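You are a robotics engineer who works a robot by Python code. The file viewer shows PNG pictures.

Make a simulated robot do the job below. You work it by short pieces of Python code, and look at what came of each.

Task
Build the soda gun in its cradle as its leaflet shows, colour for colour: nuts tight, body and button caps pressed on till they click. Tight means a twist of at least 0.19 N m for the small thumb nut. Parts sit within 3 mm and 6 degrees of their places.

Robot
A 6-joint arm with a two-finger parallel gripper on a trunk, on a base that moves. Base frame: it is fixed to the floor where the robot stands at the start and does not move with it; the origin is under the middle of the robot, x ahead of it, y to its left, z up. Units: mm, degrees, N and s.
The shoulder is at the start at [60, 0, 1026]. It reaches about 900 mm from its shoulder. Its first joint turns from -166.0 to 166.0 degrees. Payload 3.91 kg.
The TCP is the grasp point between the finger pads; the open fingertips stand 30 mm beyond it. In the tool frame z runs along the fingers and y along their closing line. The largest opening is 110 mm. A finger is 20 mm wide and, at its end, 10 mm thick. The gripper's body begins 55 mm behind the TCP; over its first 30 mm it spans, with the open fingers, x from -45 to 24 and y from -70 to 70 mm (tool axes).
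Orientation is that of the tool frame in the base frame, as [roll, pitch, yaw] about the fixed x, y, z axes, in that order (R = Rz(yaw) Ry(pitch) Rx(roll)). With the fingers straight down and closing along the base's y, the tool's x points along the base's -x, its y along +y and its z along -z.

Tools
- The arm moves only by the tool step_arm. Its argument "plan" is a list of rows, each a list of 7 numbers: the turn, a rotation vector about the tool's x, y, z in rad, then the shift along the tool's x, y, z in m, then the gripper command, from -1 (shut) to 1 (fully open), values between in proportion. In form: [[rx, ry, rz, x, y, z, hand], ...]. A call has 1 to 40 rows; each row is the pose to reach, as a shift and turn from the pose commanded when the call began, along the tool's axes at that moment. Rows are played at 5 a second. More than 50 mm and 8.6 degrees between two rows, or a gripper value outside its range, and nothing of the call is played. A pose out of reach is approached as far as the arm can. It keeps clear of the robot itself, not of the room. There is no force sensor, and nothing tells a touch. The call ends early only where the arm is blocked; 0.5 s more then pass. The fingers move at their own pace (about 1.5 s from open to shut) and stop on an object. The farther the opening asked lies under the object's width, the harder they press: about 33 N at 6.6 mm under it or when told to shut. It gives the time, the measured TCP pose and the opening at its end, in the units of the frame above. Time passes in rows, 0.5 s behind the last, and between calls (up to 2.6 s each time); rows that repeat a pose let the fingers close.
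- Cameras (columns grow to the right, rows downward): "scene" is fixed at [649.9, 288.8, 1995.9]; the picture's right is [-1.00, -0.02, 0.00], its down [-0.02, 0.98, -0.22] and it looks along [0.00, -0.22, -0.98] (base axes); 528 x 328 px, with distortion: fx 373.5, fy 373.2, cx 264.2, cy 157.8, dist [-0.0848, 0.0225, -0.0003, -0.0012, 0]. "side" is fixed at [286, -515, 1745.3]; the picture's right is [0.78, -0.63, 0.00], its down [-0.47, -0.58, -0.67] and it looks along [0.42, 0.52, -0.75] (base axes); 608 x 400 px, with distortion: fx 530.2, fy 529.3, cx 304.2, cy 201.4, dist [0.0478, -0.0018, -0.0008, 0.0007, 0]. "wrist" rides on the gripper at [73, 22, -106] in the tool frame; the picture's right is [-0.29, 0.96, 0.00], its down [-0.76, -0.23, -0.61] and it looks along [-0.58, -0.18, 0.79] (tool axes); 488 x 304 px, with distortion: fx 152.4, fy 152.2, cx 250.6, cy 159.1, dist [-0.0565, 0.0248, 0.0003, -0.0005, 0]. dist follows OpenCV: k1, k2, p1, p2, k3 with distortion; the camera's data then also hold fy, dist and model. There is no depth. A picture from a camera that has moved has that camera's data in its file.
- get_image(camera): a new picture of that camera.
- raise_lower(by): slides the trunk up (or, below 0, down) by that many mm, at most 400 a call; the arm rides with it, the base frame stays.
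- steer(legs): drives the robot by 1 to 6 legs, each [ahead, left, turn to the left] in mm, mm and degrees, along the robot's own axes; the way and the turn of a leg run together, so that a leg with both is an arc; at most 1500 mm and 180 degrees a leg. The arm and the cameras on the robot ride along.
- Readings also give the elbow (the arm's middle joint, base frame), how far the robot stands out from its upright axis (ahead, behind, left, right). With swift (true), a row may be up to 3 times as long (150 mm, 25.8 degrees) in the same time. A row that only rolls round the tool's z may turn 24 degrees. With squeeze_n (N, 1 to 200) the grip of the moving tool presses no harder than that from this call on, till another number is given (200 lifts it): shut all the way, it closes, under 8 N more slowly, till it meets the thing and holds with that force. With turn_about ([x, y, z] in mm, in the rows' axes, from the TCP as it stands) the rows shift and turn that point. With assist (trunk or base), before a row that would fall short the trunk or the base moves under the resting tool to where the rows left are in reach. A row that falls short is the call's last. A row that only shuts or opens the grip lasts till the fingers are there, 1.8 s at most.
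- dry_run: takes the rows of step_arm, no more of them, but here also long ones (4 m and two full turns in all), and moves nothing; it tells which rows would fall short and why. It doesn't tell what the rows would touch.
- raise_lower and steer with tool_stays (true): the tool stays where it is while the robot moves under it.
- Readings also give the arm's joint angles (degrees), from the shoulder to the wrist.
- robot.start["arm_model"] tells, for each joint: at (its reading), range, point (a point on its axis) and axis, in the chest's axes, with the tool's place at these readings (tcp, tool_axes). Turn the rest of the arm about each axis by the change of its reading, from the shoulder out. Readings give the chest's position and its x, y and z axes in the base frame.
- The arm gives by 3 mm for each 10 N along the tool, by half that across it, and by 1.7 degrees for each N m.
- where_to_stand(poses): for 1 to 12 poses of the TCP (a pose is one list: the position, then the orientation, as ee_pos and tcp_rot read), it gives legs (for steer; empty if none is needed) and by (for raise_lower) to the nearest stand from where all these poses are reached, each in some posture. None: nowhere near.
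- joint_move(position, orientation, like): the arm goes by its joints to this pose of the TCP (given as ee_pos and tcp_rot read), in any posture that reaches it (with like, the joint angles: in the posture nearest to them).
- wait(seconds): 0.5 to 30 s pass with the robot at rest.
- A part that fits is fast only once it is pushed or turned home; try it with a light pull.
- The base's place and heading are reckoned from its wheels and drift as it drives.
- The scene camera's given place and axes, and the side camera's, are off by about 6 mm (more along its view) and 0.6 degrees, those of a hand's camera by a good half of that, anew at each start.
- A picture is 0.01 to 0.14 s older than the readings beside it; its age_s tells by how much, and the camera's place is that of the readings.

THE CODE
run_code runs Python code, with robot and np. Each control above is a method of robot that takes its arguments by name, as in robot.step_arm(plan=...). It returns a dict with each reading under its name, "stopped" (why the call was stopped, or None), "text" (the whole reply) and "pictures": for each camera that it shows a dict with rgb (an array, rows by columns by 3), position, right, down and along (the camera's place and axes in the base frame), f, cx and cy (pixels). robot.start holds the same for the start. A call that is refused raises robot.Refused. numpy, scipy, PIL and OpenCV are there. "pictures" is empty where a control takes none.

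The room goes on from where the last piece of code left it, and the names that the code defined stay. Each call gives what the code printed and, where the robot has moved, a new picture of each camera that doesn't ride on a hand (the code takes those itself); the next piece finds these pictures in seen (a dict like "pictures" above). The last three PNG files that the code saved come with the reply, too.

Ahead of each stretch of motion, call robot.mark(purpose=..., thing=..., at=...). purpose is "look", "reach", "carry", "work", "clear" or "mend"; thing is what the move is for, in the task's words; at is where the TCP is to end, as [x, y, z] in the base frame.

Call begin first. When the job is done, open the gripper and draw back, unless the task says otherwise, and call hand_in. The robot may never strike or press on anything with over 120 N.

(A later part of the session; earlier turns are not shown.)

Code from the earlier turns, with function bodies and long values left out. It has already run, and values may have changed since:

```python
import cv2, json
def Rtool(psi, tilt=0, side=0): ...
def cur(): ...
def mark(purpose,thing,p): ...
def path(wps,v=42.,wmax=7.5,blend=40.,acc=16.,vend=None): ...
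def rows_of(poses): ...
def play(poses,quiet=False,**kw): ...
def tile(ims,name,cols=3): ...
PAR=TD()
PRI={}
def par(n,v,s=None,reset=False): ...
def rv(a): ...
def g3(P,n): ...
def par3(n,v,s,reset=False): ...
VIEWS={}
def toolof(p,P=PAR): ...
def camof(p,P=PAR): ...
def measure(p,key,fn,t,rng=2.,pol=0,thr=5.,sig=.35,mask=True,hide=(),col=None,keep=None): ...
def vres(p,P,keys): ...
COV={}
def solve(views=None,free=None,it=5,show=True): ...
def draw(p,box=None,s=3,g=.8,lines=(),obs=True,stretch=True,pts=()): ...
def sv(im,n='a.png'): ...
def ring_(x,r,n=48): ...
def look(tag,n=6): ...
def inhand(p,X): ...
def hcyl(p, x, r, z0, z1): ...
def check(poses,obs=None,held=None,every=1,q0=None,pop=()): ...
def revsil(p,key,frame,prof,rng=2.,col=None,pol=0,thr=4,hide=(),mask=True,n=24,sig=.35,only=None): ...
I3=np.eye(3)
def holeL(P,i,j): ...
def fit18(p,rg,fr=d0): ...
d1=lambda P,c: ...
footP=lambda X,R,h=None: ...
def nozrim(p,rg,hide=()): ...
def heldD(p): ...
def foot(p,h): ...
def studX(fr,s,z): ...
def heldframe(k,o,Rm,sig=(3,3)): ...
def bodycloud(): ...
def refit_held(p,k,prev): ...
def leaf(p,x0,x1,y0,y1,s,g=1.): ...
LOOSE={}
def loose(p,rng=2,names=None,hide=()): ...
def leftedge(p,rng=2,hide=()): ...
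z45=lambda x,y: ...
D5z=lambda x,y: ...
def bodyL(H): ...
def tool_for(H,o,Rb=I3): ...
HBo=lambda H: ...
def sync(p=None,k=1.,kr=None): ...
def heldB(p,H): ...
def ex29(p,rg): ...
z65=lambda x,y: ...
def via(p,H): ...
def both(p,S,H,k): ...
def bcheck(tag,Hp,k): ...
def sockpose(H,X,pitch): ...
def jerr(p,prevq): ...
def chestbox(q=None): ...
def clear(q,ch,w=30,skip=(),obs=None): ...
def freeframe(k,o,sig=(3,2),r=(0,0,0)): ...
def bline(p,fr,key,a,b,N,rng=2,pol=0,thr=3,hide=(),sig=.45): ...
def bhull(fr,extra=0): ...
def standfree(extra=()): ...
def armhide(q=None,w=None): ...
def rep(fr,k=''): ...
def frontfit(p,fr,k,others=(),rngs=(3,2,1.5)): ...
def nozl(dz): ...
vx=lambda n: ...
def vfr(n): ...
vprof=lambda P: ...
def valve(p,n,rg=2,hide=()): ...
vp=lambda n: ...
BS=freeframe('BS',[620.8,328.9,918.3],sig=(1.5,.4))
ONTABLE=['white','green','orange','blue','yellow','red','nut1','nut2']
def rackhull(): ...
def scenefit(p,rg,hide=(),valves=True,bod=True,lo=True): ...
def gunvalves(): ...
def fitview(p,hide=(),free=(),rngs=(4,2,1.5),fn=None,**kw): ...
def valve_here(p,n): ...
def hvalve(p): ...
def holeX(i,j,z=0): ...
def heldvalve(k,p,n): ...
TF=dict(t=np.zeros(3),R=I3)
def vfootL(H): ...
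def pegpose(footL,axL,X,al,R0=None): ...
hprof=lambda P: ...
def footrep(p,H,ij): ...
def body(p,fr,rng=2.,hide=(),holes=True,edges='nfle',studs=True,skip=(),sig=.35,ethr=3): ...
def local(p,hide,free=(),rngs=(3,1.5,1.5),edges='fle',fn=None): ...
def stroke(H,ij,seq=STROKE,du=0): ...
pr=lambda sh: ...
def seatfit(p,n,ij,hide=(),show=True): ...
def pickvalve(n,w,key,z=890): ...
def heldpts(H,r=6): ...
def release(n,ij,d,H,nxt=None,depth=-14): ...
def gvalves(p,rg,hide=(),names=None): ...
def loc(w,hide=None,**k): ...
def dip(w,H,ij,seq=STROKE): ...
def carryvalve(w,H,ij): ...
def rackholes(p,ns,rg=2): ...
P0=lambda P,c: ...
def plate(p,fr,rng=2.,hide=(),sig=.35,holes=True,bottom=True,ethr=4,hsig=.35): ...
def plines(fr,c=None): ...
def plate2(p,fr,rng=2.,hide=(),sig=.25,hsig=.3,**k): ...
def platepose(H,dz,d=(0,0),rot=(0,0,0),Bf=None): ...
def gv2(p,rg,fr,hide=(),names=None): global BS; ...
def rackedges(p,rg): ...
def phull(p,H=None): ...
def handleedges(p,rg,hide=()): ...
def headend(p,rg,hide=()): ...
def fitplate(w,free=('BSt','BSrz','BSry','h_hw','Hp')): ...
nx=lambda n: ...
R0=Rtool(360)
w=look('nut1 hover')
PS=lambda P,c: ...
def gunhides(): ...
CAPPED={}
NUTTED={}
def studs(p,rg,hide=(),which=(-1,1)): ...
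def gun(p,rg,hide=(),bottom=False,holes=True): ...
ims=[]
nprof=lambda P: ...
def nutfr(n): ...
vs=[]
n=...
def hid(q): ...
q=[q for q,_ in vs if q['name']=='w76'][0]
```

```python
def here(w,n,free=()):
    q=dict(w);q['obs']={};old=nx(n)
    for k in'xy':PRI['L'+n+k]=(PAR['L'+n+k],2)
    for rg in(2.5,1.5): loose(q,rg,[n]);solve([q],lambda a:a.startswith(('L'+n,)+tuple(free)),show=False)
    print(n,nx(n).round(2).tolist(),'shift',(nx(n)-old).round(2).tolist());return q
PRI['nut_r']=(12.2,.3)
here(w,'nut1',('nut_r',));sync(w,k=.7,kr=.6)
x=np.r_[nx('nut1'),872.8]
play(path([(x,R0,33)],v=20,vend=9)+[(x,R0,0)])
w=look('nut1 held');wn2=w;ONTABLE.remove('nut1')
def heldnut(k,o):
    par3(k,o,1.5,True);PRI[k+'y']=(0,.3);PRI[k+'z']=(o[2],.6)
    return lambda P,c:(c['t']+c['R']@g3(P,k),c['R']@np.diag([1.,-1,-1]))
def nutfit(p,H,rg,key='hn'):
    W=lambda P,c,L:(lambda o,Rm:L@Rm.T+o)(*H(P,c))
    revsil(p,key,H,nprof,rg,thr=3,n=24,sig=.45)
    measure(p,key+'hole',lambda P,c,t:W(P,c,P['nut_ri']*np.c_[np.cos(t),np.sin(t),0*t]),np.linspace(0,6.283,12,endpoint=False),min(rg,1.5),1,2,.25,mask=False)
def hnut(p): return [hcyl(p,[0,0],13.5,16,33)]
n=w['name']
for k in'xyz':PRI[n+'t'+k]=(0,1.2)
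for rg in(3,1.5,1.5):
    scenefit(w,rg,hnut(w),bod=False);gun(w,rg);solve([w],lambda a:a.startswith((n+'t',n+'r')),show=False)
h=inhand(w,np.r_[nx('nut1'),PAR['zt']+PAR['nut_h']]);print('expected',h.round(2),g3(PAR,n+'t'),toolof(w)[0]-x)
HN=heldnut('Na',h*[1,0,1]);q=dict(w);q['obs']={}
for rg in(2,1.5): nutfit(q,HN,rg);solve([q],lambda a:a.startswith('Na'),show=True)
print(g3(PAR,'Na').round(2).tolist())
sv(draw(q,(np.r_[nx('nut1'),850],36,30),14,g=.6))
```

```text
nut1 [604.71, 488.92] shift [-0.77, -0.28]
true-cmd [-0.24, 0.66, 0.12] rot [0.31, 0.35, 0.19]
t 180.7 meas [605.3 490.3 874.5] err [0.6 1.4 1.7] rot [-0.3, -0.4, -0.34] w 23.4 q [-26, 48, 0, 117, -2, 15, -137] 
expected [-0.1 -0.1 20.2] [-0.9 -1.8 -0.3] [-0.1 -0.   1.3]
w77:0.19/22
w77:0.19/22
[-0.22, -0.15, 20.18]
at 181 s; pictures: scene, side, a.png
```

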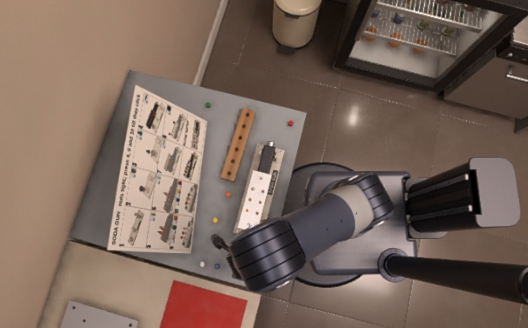

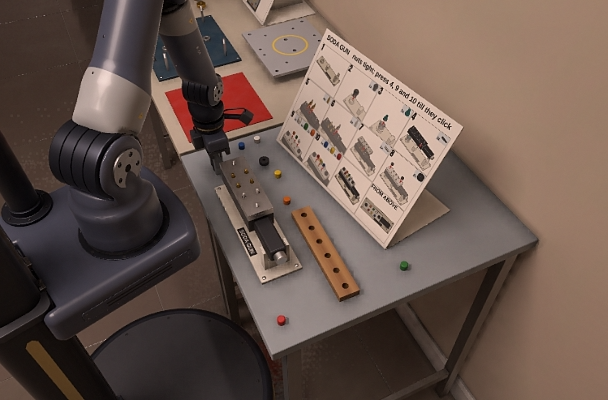

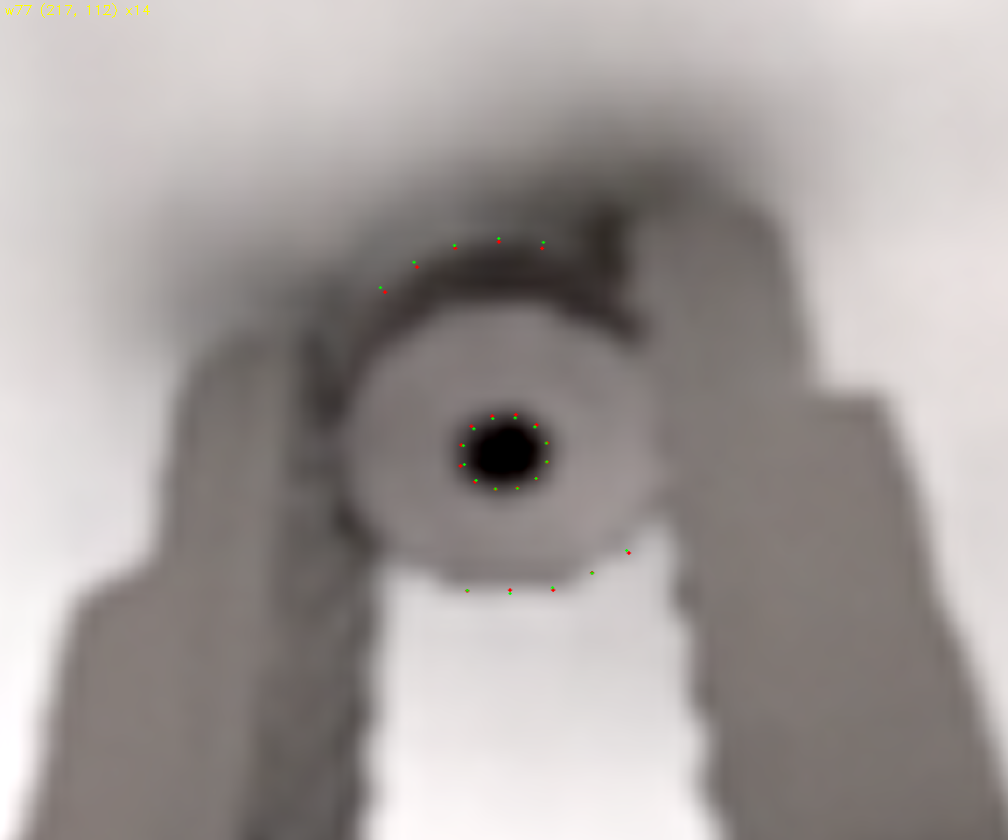

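```python
def nutpose(H,s,z,psi,d=(0,0),R=None):
    """nut's underside z over the plate's top"""
    o,_=H(PAR,TF);R=Rtool(psi) if R is None else R;return studX(BS,s,16+z)+[d[0],d[1],0]-R@(o+[0,0,PAR['nut_h']]),R
def gfit(w,hide,free=('BS','PS'),rngs=(3,1.5,1.5),scene=True):
    n=w['name'];w['obs']={}
    for k in'xyz':PRI[n+'t'+k]=(0,1.2)
    for rg in rngs:
        if scene: scenefit(w,rg,hide(w),bod=False)
        gun(w,rg,hide(w));studs(w,rg,hide(w))
        solve([w],lambda a:a.startswith((n+'t',n+'r')+free),show=False)
    print(n,'res %.2f'%np.median(abs(vres(w,PAR,list(w['obs'])))),'dt',g3(PAR,n+'t').round(2).tolist(),'dr',g3(PAR,n+'r').round(2).tolist(),'BS',g3(PAR,'BSt').round(2).tolist(),g3(PAR,'BSr').round(2).tolist(),'PS',[round(PAR[k],2) for k in('PSx','PSy','PSa')])
def nutrep(w,H,s):
    q=dict(w);q['obs']={};o,Rm=H(PAR,camof(w));d=o-Rm[:,2]*PAR['nut_h']-studX(BS,s,16);print('nut underside - stud base',d.round(2).tolist());return d
sync(w,k=.4,kr=.4);x,R=cur();ph,Rh=nutpose(HN,1,18,370)
ps=path([(x+[0,3,50],R,0),([x[0]+4,x[1]-5,1003],Rtool(364),0),(ph+[0,4,18],Rh,0),(ph,Rh,0)],vend=9,blend=35)
NP=np.vstack([ring_([0,0,z],12.5,12) for z in(20,34.4)])
check(ps,held=NP,pop=('Tfing','Theld'))
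mark('carry','thumb nut',nutpose(HN,1,0,370)[0])
play(ps)
for k,s in(('tx',.5),('ty',.5),('tz',.2),('rx',.1),('ry',.2),('rz',.2)): PRI['BS'+k]=(PAR['BS'+k],s)
w=look('nut1 over');wn3=w;gfit(w,hnut);nutrep(w,HN,1)
sv(draw(w,(250,90,110,80),7))
```

```text
true-cmd [-0.09, -0.05, 1.29] rot [-0.26, -0.42, -0.35]
9 rows; max dq 8 qmin [-26.0, 21.0, 0.0, 118.0, -1.0, 16.0, -167.0] qmax [-8.0, 46.0, 0.0, 124.0, 0.0, 37.0, -139.0] end [-8.0, 23.0, 0.0, 124.0, 0.0, 32.0, -167.0]
   s1held:9@8 s1fing:10@8 headpalm:14@0 headheld:18@8 v1held:19@8 v3held:20@8 v3fing:22@8
t 182.9 meas [621.3 396.4 985.4] err [-0.4  0.9 -0.9] rot [0.21, -0.06, 0.36] w 23.4 q [-8, 24, 0, 124, 0, 32, -168] 
w78 res 0.23 dt [0.66, -0.73, 0.31] dr [-0.13, 0.06, -0.08] BS [621.64, 328.09, 918.04] [0.06, 0.37, -0.12] PS [np.float64(0.25), np.float64(0.01), np.float64(0.06)]
nut underside - stud base [-0.34, -0.68, 16.97]
at 183 s; pictures: scene, side, a.png
```

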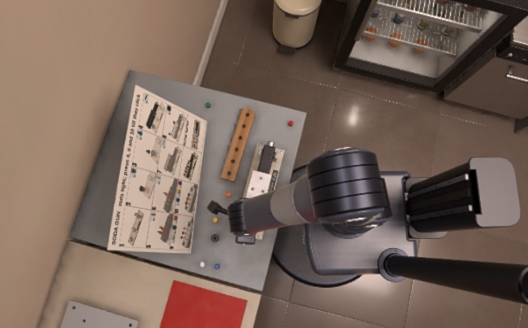

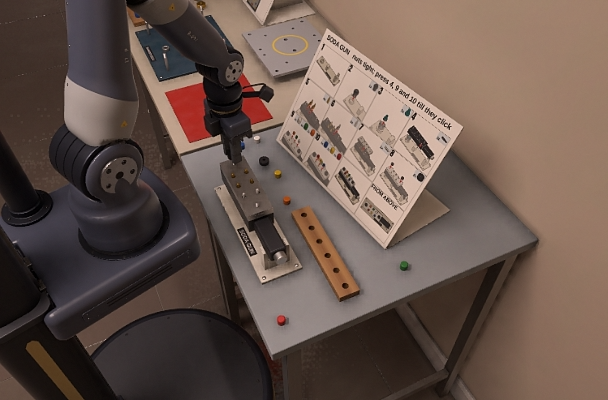

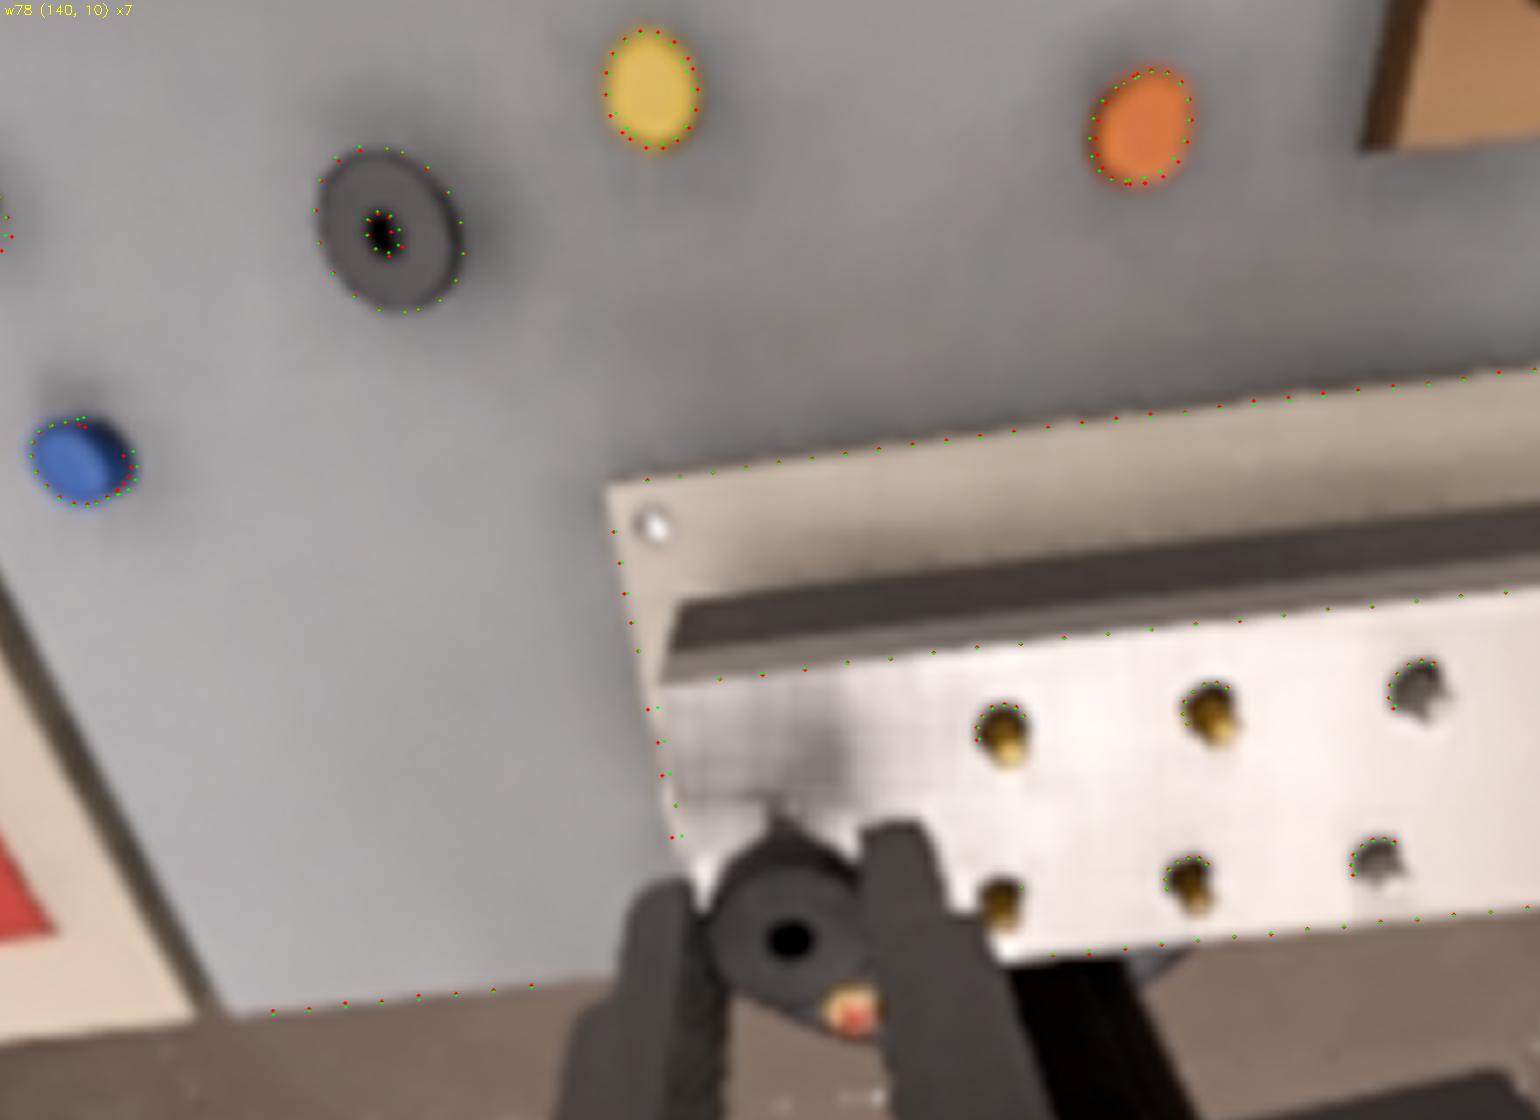

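```python
sync(w,k=1,kr=.6)
play([(*nutpose(HN,1,z,370),0) for z in(14.5,12,9.5,7.5)])
w=look('nut1 on');wn4=w;gfit(w,hnut);d=nutrep(w,HN,1)
q=dict(w);q['obs']={};nutfit(q,HN,1.5);print(np.median(abs(vres(q,PAR,list(q['obs'])))))
sv(draw(q,(250,125,60,45),10,g=.6))
```

```text
true-cmd [0.04, -0.18, -0.83] rot [0.03, -0.03, 0.27]
t 183.9 meas [622.6 397.4 979.9] err [0.4 1.5 3.9] rot [-0.02, 0.1, -0.24] w 23.4 q [-8, 25, 0, 124, 0, 31, -167] 
w79 res 0.22 dt [0.24, -0.68, 0.32] dr [0.04, 0.05, -0.14] BS [621.55, 328.08, 917.81] [0.08, 0.37, -0.16] PS [np.float64(0.29), np.float64(-0.0), np.float64(0.06)]
nut underside - stud base [0.21, 0.5, 11.02]
0.155163550633785
at 184 s; pictures: scene, side, a.png
```

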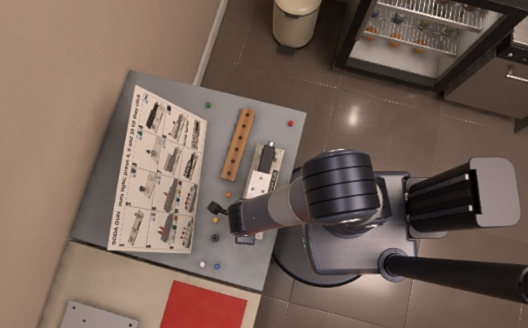

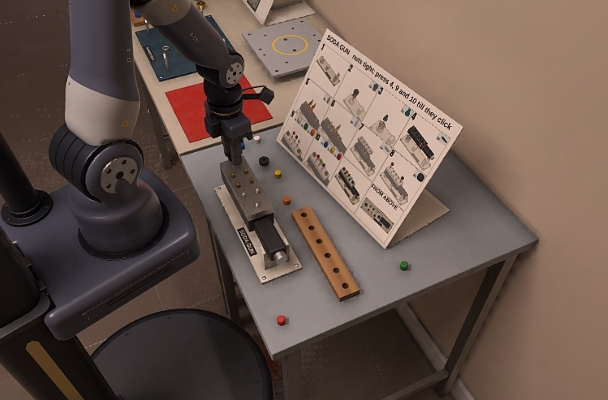

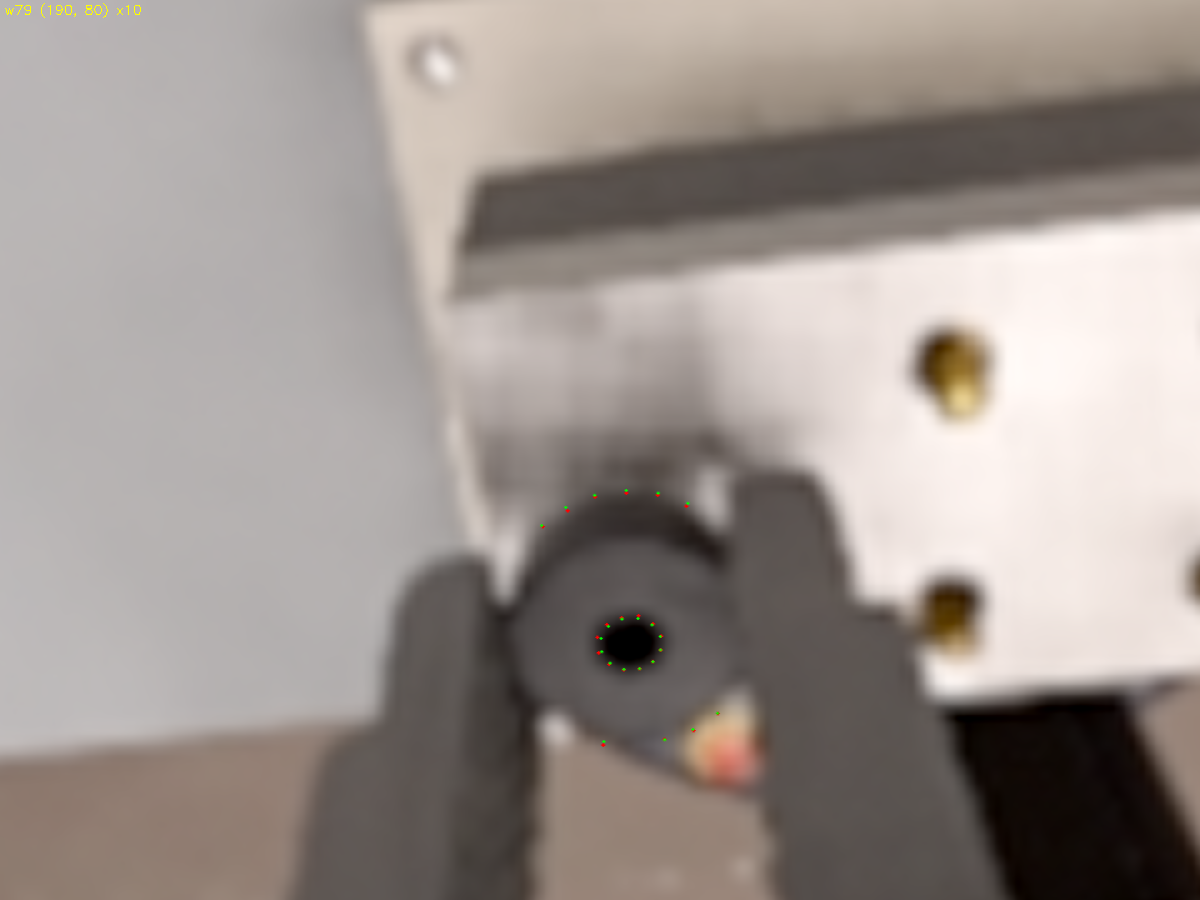

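```python
def rollrows(x,R,ang,w=0,dz=0,step=23.):
    n=int(np.ceil(abs(ang)/step));a=np.linspace(0,ang,n+1)[1:]
    return [(x+[0,0,dz*k/ang],R@rv([0,0,k]),w) for k in a]
x,R=cur();x=x+[-.15,-.45,.5]
mark('work','thumb nut',x)
ps=[(x,R,0)]+rollrows(x,R,184)
print(robot.dry_run(plan=rows_of(ps))['text'])
play(ps)
w=look('nut1 t1');wn5=w;gfit(w,hnut);d=nutrep(w,HN,1)
q=dict(w);q['obs']={};nutfit(q,HN,1.5);print(np.median(abs(vres(q,PAR,list(q['obs'])))))
sv(draw(q,(250,125,60,45),10,g=.6))
```

```text
would fall short: row 9 (row 9: joint 6 at its end (1 is at the shoulder); short by 2.0 mm and 169.0 degrees; another posture of the arm reaches the last pose; with assist the robot looks for a place from which the rows are in reach)
t 186.4 meas [622.9 397.4 977.3] err [0.9 1.9 0.8] rot [0.21, -0.08, -0.04] w 23.4 q [-8, 25, 0, 124, 0, 30, 17] 
w80 res 0.22 dt [-0.18, -0.94, -0.67] dr [0.17, -0.02, 0.08] BS [621.73, 328.45, 917.89] [0.05, 0.34, -0.13] PS [np.float64(0.1), np.float64(-0.06), np.float64(0.01)]
nut underside - stud base [0.83, 0.22, 8.51]
0.27395627308309867
at 186 s; pictures: scene, side, a.png
```

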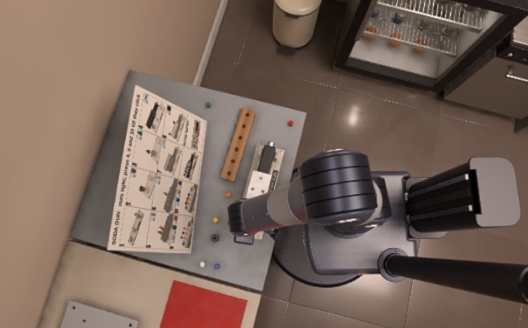

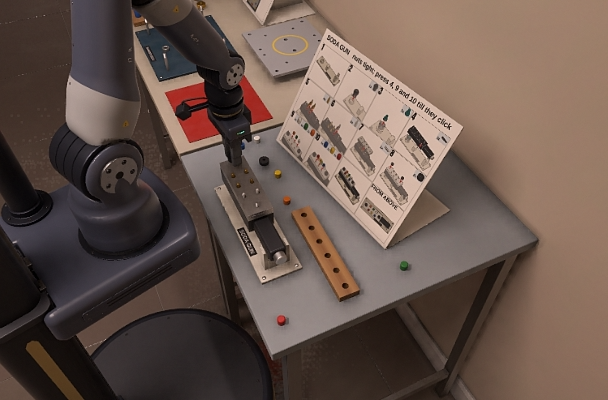

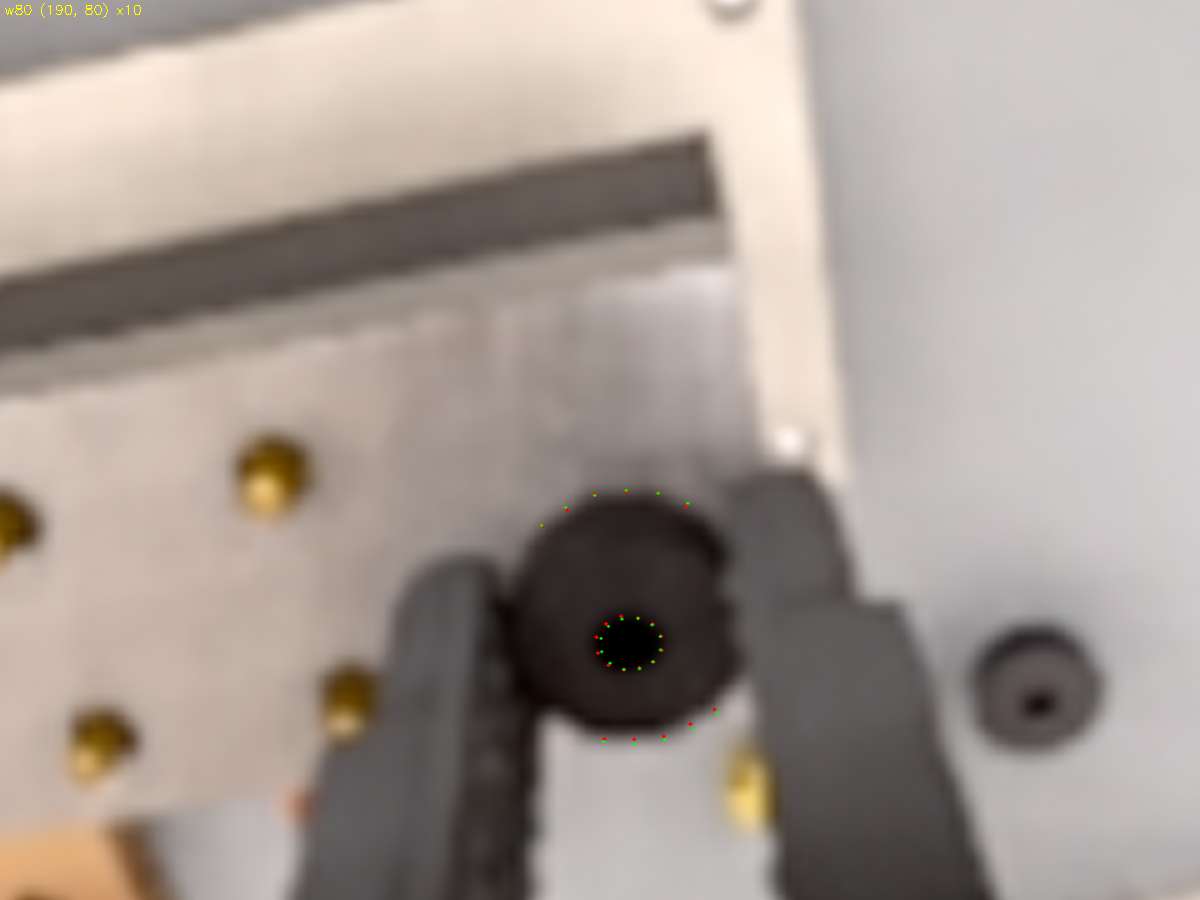

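```python
_rows_of=rows_of
def rows_of(poses):
    rows=_rows_of(poses);prev=np.zeros(3)
    for r in rows:
        v=np.array(r[:3]);a=np.linalg.norm(v)
        if a>1e-6:
            c=[v+v/a*2*np.pi*k for k in(-1,0,1)];v=min(c,key=lambda u:np.linalg.norm(u-prev))
        r[:3]=v.tolist();prev=v
    return rows
x,R=cur();x=x+[-.4,-.1,-3.]
ps=[(x,R,0)]+rollrows(x,R,150)
print(robot.dry_run(plan=rows_of(ps))['text'])
play(ps)
w=look('nut1 t2');wn6=w;gfit(w,hnut);d=nutrep(w,HN,1)
q=dict(w);q['obs']={};nutfit(q,HN,1.5);print(np.median(abs(vres(q,PAR,list(q['obs'])))))
sv(draw(q,(250,125,60,45),10,g=.6))
```

```text
every row is in reach
t 188.6 meas [622.7 397.6 972.8] err [ 1.   2.2 -0.7] rot [-0.12, 0.16, -0.04] w 23.1 q [-8, 26, 0, 124, 0, 30, 167] 
w81 res 0.19 dt [-0.44, -0.86, 0.56] dr [-0.1, 0.03, -0.04] BS [621.76, 328.38, 917.94] [0.11, 0.4, -0.23] PS [np.float64(0.19), np.float64(0.17), np.float64(-0.01)]
nut underside - stud base [0.05, 0.37, 6.08]
0.22376306042939909
at 189 s; pictures: scene, side, a.png
```

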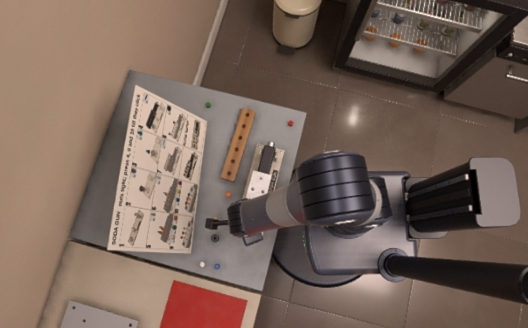

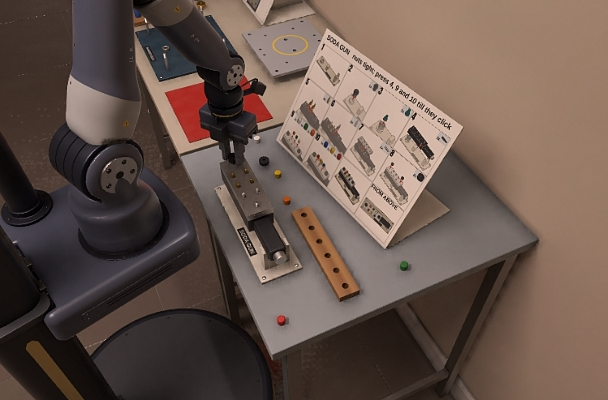

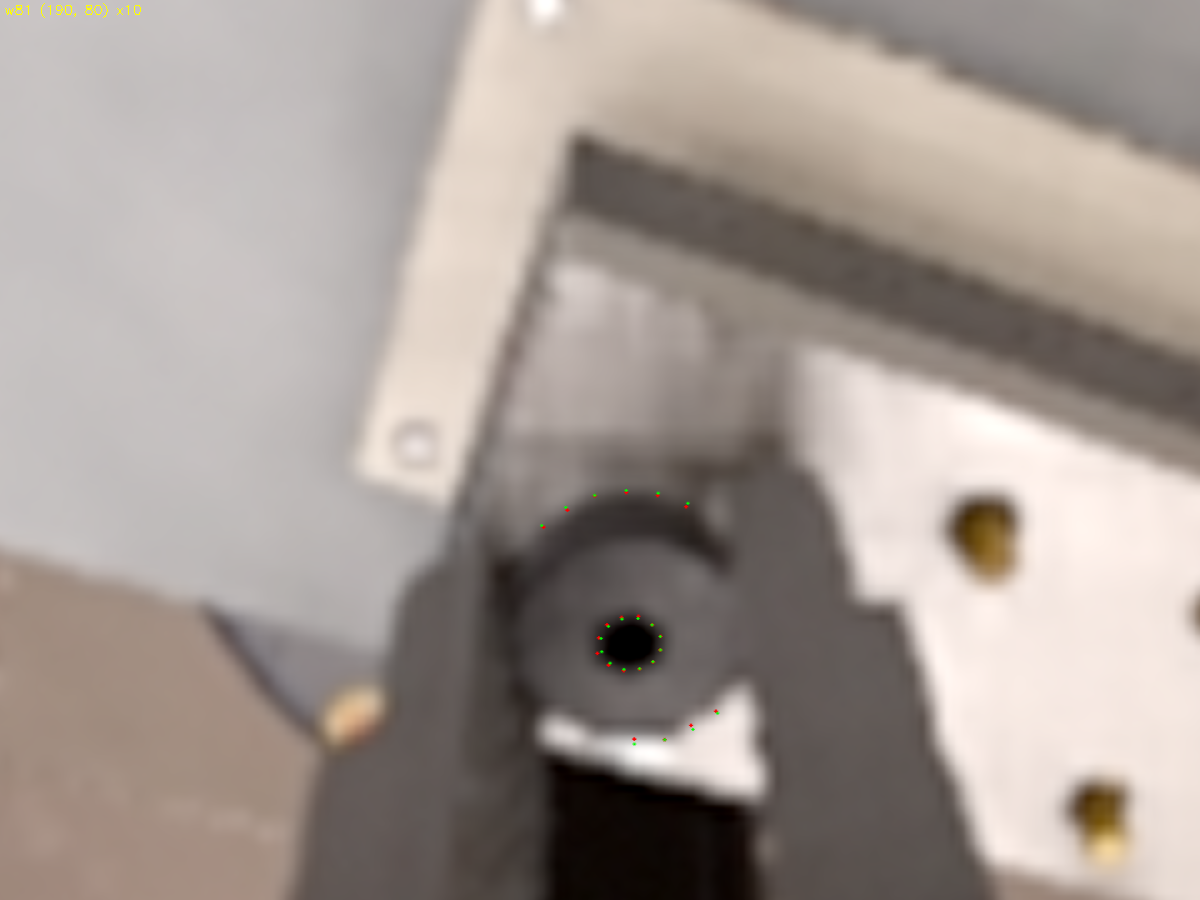

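```python
x,R=cur()
play([(x+[0,-.15,-2],R,0),(x+[0,-.2,-3.5],R,0)])
w=look('nut1 push');wn7=w;gfit(w,hnut);d=nutrep(w,HN,1)
q=dict(w);q['obs']={};nutfit(q,HN,1.5);print(np.median(abs(vres(q,PAR,list(q['obs'])))))
sv(draw(q,(250,125,60,45),10,g=.6))
```

```text
t 189.2 meas [621.1 398.2 971.7] err [-0.6  3.   1.7] rot [0.02, 0.14, 0.06] w 23.1 q [-8, 27, 0, 124, 0, 29, 167] 
w82 res 0.20 dt [0.49, -1.5, 0.04] dr [-0.03, 0.02, -0.02] BS [621.67, 328.42, 917.96] [0.11, 0.39, -0.24] PS [np.float64(0.16), np.float64(0.18), np.float64(-0.01)]
nut underside - stud base [-0.55, 0.05, 3.6]
0.1829603534631055
at 189 s; pictures: scene, side, a.png
```

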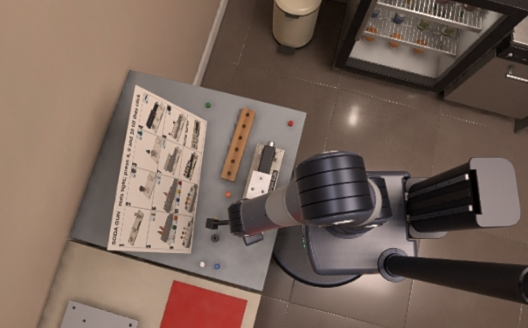

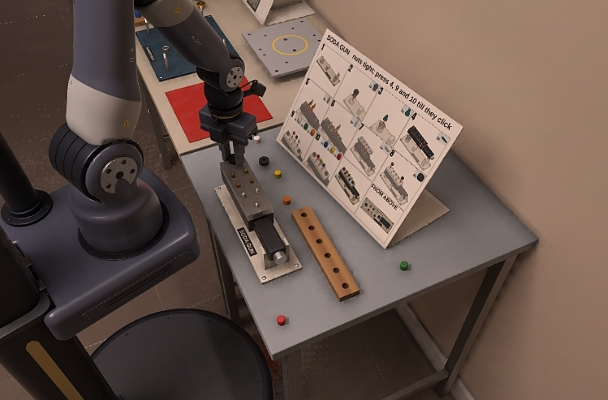

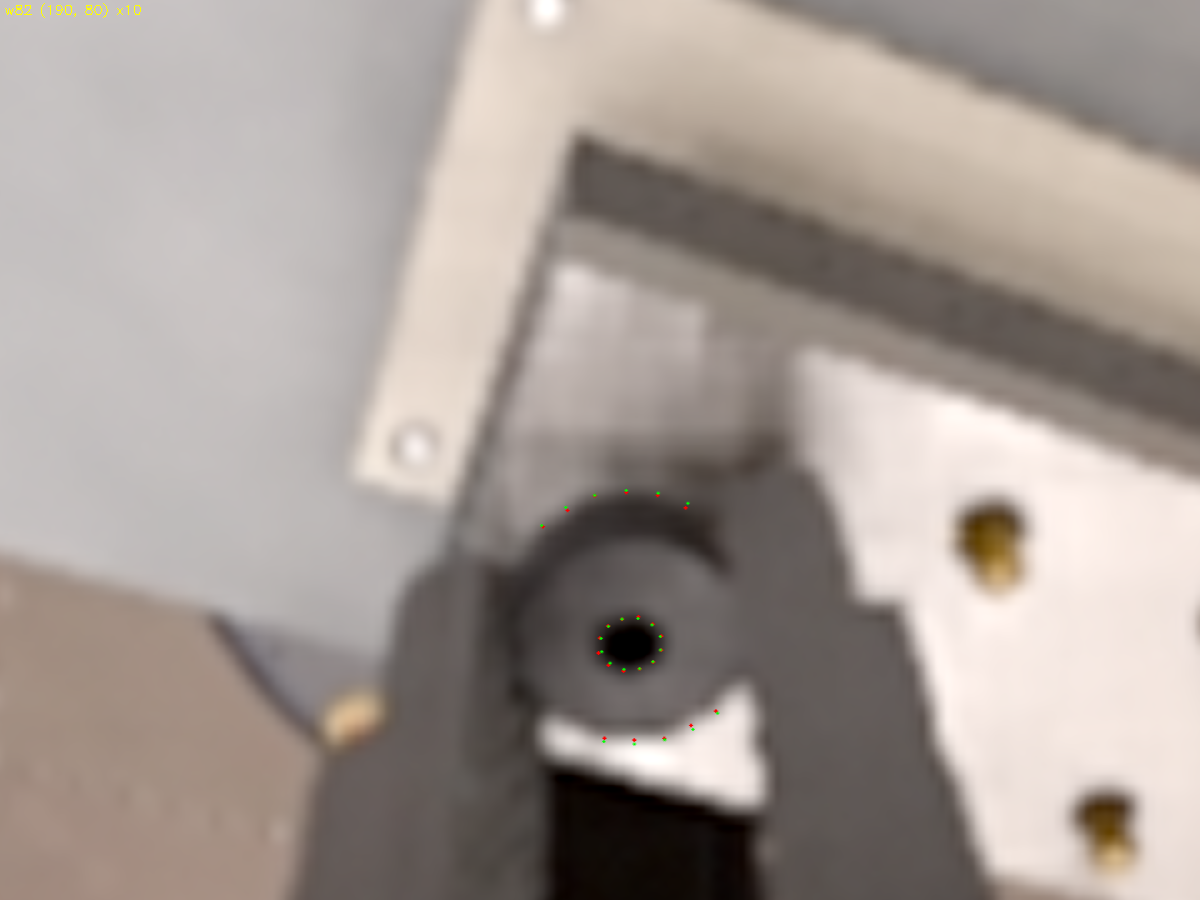

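```python
x,R=cur();x=x+[0,-.1,0]
play([(x,R,32)]+rollrows(x,R,-334,32))
def freenut(w,s,key,z0=3):
    par(key+'z',z0,3,True);par(key+'x',0,.15,True);par(key+'y',0,.15,True)
    fr=lambda P,c:(lambda o,Rm:(o+Rm@[P[key+'x'],s*P['b_sy']+P[key+'y'],16+P[key+'z']+P['nut_h']],Rm))(*BS(P,c))
    q=dict(w);q['obs']={}
    for rg in(2.5,1.5): nutfit(q,fr,rg);solve([q],lambda a:a.startswith(key),show=False)
    o=fr(PAR,None)[0];print('nut underside over plate',round(PAR[key+'z'],2),'+-',round(COV[key+'z'],2),'top in hand',inhand(w,o).round(2).tolist());return q
NUTTED[1]='nut1'
w=look('nut1 open');wn8=w;gfit(w,hnut);q=freenut(w,1,'Fa')
sv(draw(q,(250,125,60,45),10,g=.6))
```

```text
t 193.1 meas [623.2 397.1 971.5] err [1.6 2.  1.5] rot [0.14, 0.33, 0.26] w 31.9 q [-8, 27, 0, 124, 0, 29, -168] 
w83 res 0.30 dt [0.18, -1.32, -0.71] dr [-0.05, 0.07, -0.86] BS [621.69, 328.21, 917.87] [0.04, 0.4, -0.17] PS [np.float64(0.27), np.float64(-0.1), np.float64(0.05)]
nut underside over plate 4.43 +- 0.3 top in hand [-0.24, -0.43, 18.18]
at 193 s; pictures: scene, side, a.png
```

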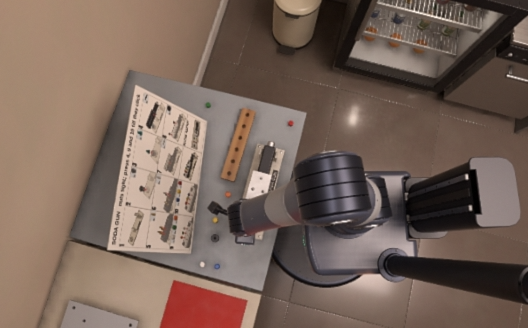

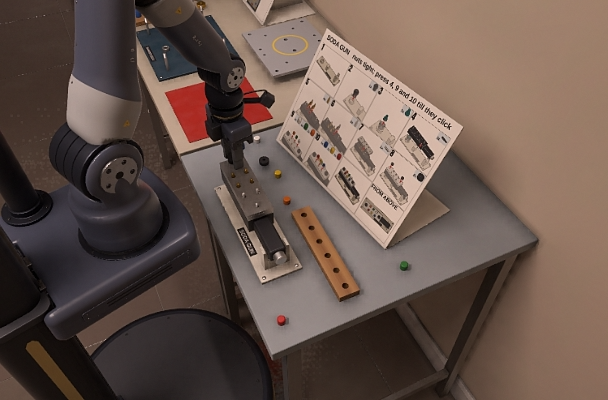

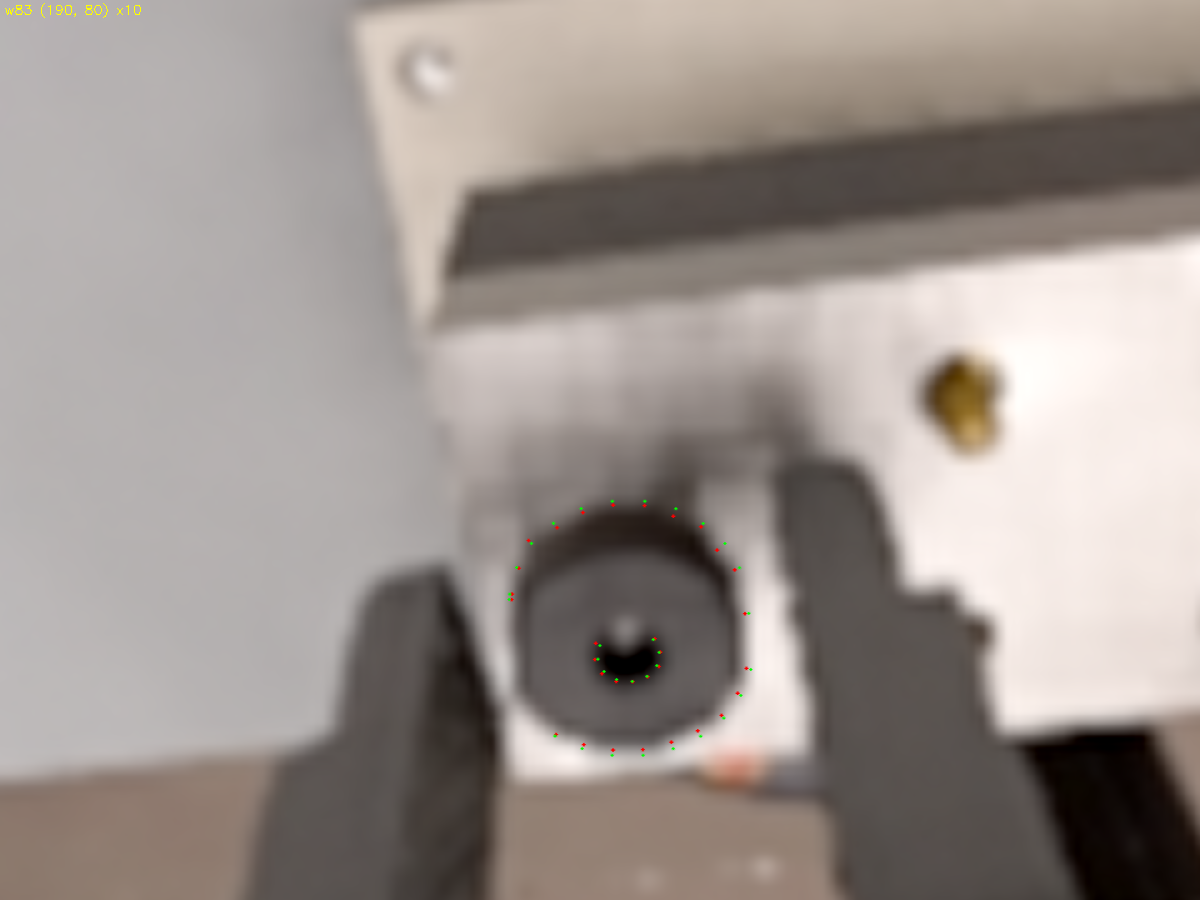

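```python
t,Rt=toolof(w);x,R=cur();x=x+Rt@np.array([-.24,-.43,0])*.8
play([(x,R,0)],squeeze_n=25)
w=look('nut1 regrip');wn9=w;gfit(w,hnut);q=freenut(w,1,'Fb',4)
x2=x+[0,0,-2.]
play([(x2,R,0)]+rollrows(x2,R,168))
w=look('nut1 t3');wn10=w;gfit(w,hnut);q2=freenut(w,1,'Fc',3)
tile([draw(q,(252,140,32,30),14,g=.6),draw(q2,(252,140,32,30),14,g=.6)],'a.png',2)
```

```text
t 193.8 meas [623.  397.5 971. ] err [1.6 2.1 1. ] rot [0.23, -0.16, -0.04] w 23.3 q [-8, 27, 0, 124, 0, 28, -167] 
w84 res 0.23 dt [-0.34, -1.3, 0.18] dr [0.06, 0.06, -0.14] BS [621.5, 328.22, 917.79] [0.04, 0.35, -0.28] PS [np.float64(0.33), np.float64(-0.12), np.float64(0.03)]
nut underside over plate 4.75 +- 0.3 top in hand [-0.57, 0.09, 17.18]
t 196.2 meas [621.4 397.6 970.2] err [0.  2.2 2.2] rot [0.04, -0.09, -0.44] w 23.2 q [-8, 27, 0, 124, 0, 29, 1] 
w85 res 0.21 dt [0.02, -1.11, -0.65] dr [0.06, -0.0, 0.23] BS [621.99, 328.26, 917.95] [0.02, 0.38, -0.07] PS [np.float64(-0.21), np.float64(-0.04), np.float64(-0.07)]
nut underside over plate 4.34 +- 0.29 top in hand [-0.56, -0.32, 17.22]
at 196 s; pictures: scene, side, a.png
```

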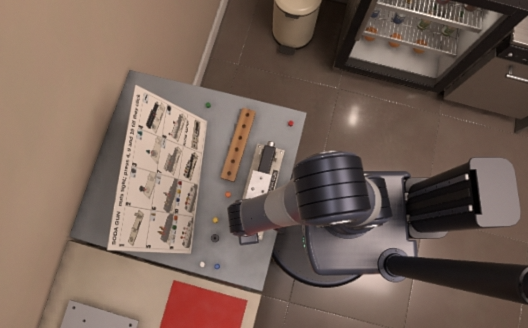

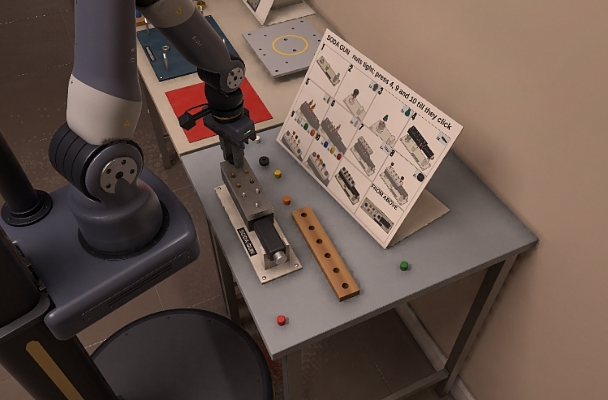

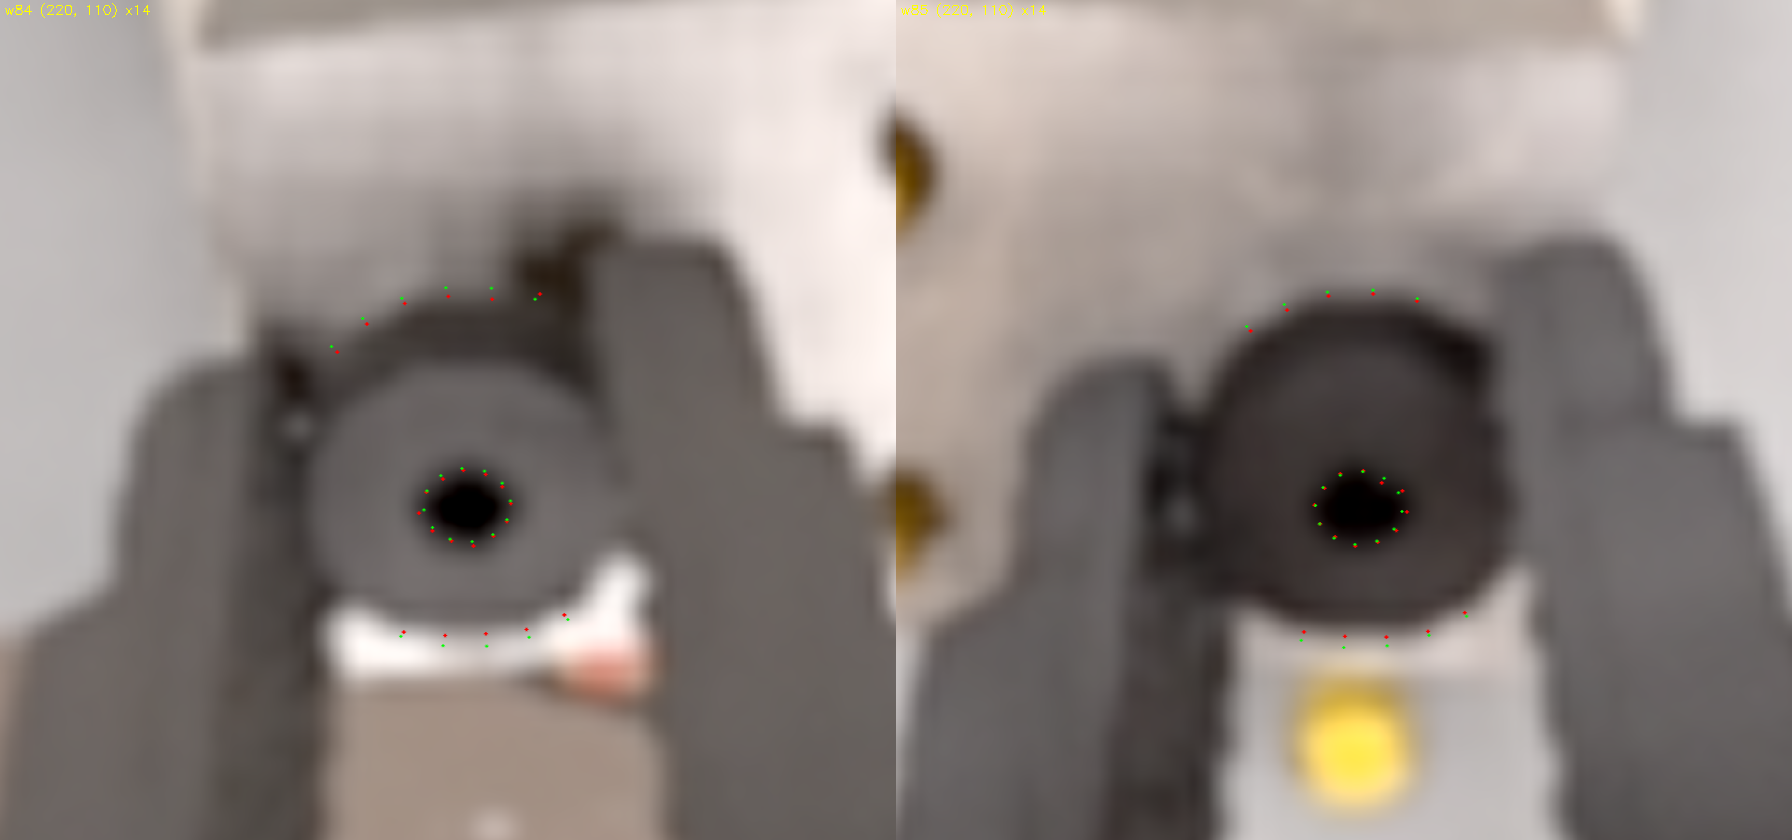

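```python
x,R=cur()
play(rollrows(x,R,167))
w=look('nut1 t4');wn11=w;gfit(w,hnut);q2=freenut(w,1,'Fd',3.5)
NUTTED[1]='nut1';gfit(wn7,hnut);q=freenut(wn7,1,'Fe',4)
tile([draw(q,(252,140,42,30),11,g=.6),draw(q2,(252,140,42,30),11,g=.6)],'a.png',2)
```

```text
t 198.1 meas [621.8 397.9 969.7] err [0.4 2.5 1.7] rot [0.11, 0.2, -0.14] w 23.4 q [-8, 27, 0, 124, 0, 29, 168] 
w86 res 0.19 dt [-0.03, -0.95, -0.27] dr [-0.04, 0.04, 0.81] BS [621.26, 328.08, 918.0] [0.13, 0.41, -0.2] PS [np.float64(0.06), np.float64(0.1), np.float64(0.01)]
nut underside over plate 4.03 +- 0.3 top in hand [-0.67, 0.1, 17.14]
w82 res 0.20 dt [0.49, -1.5, 0.04] dr [-0.03, 0.02, -0.02] BS [621.67, 328.42, 917.96] [0.12, 0.39, -0.24] PS [np.float64(0.16), np.float64(0.18), np.float64(-0.01)]
nut underside over plate 4.38 +- 0.3 top in hand [0.24, 0.1, 19.4]
at 198 s; pictures: scene, side, a.png
```

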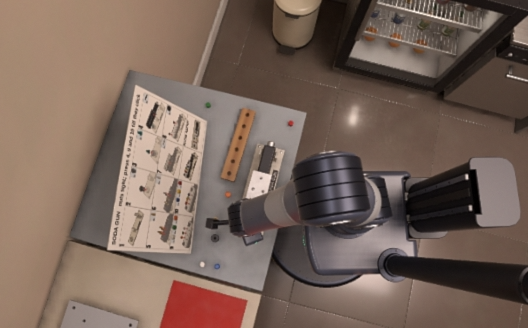

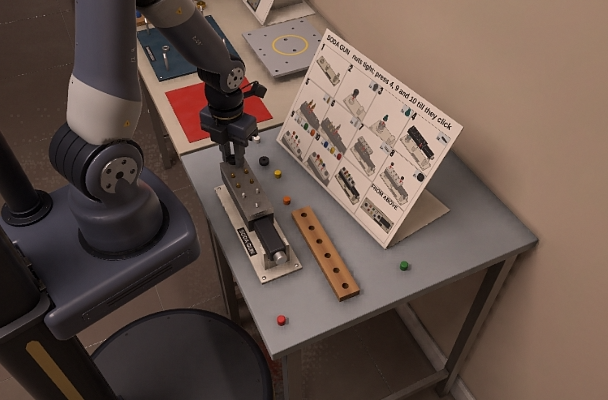

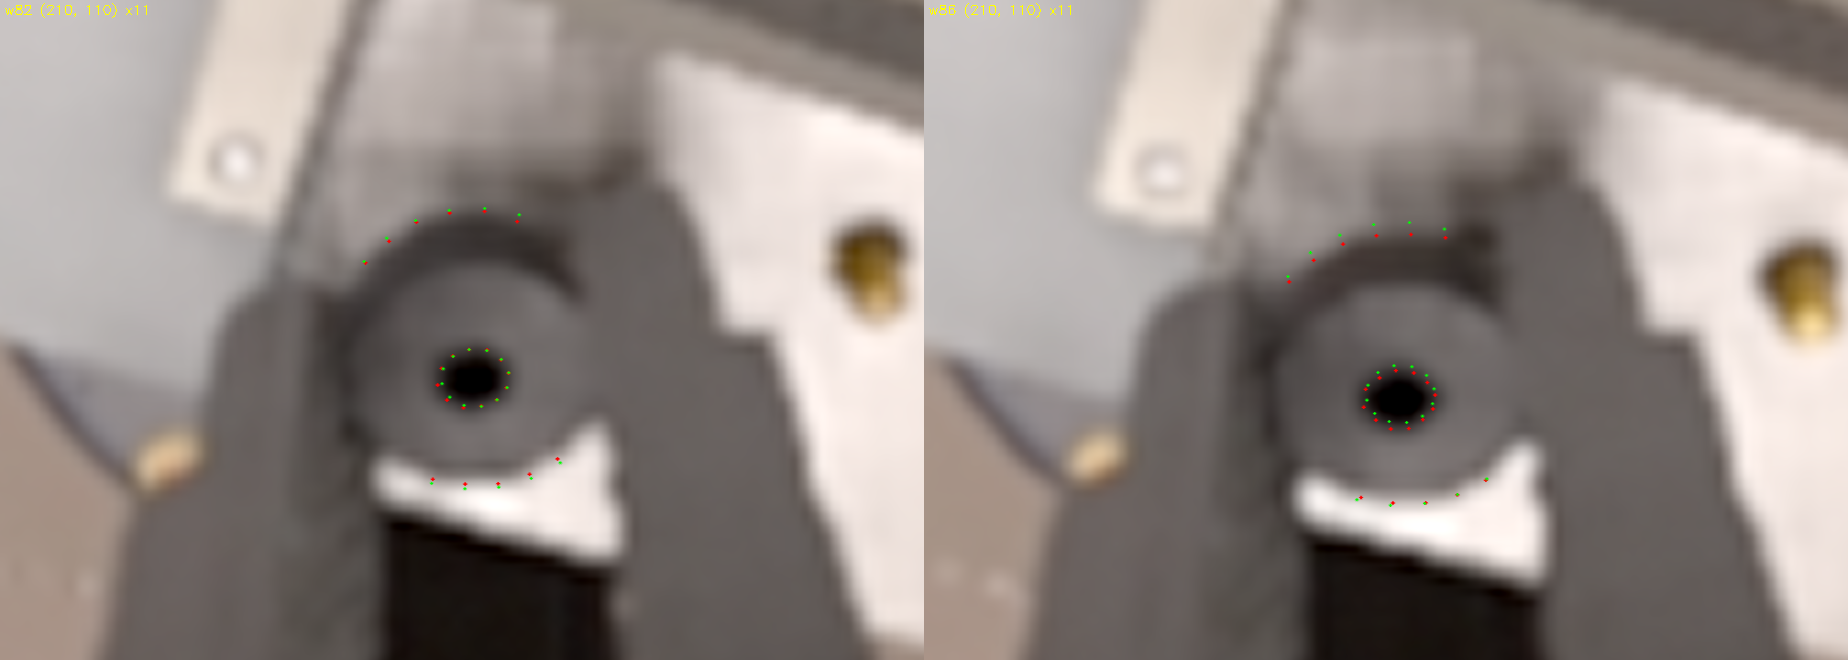

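```python
for p in(wn7,wn8,wn9,wn10,wn11): print(p['name'],toolof(p)[0].round(2).tolist(),p.get('age_s'))
x,R=cur()
play([(x,R,32)]+rollrows(x,R,-335,32))
w=look('nut1 open2');wn12=w;gfit(w,hnut);q=freenut(w,1,'Ff');print(toolof(w)[0])
a=draw(q,(252,140,42,30),11,g=.6)
gfit(wn8,hnut);q=freenut(wn8,1,'Fa',4)
tile([draw(q,(252,140,42,30),11,g=.6),a],'a.png',2)
```

```text
w82 [621.88, 396.45, 972.11] 0.113
w83 [622.5, 395.97, 970.76] 0.112
w84 [622.55, 396.44, 970.01] 0.098
w85 [621.67, 396.46, 969.76] 0.09
w86 [622.17, 396.7, 969.55] 0.115
t 202.0 meas [622.  396.4 967.9] err [ 0.7  0.9 -0.1] rot [0.0, 0.0, 0.16] w 31.9 q [-8, 27, 0, 124, 0, 28, -167] 
w87 res 0.26 dt [0.51, -1.34, 0.15] dr [-0.0, 0.06, -0.41] BS [621.36, 328.0, 917.87] [0.05, 0.42, -0.16] PS [np.float64(0.23), np.float64(-0.08), np.float64(0.06)]
nut underside over plate 3.89 +- 0.29 top in hand [-0.66, -0.71, 16.39]
[622.5 395.6 968.5]
w83 res 0.30 dt [0.17, -1.32, -0.7] dr [-0.05, 0.07, -0.87] BS [621.67, 328.21, 917.87] [0.04, 0.4, -0.17] PS [np.float64(0.27), np.float64(-0.1), np.float64(0.04)]
nut underside over plate 4.45 +- 0.3 top in hand [-0.24, -0.43, 18.16]
at 202 s; pictures: scene, side, a.png
```

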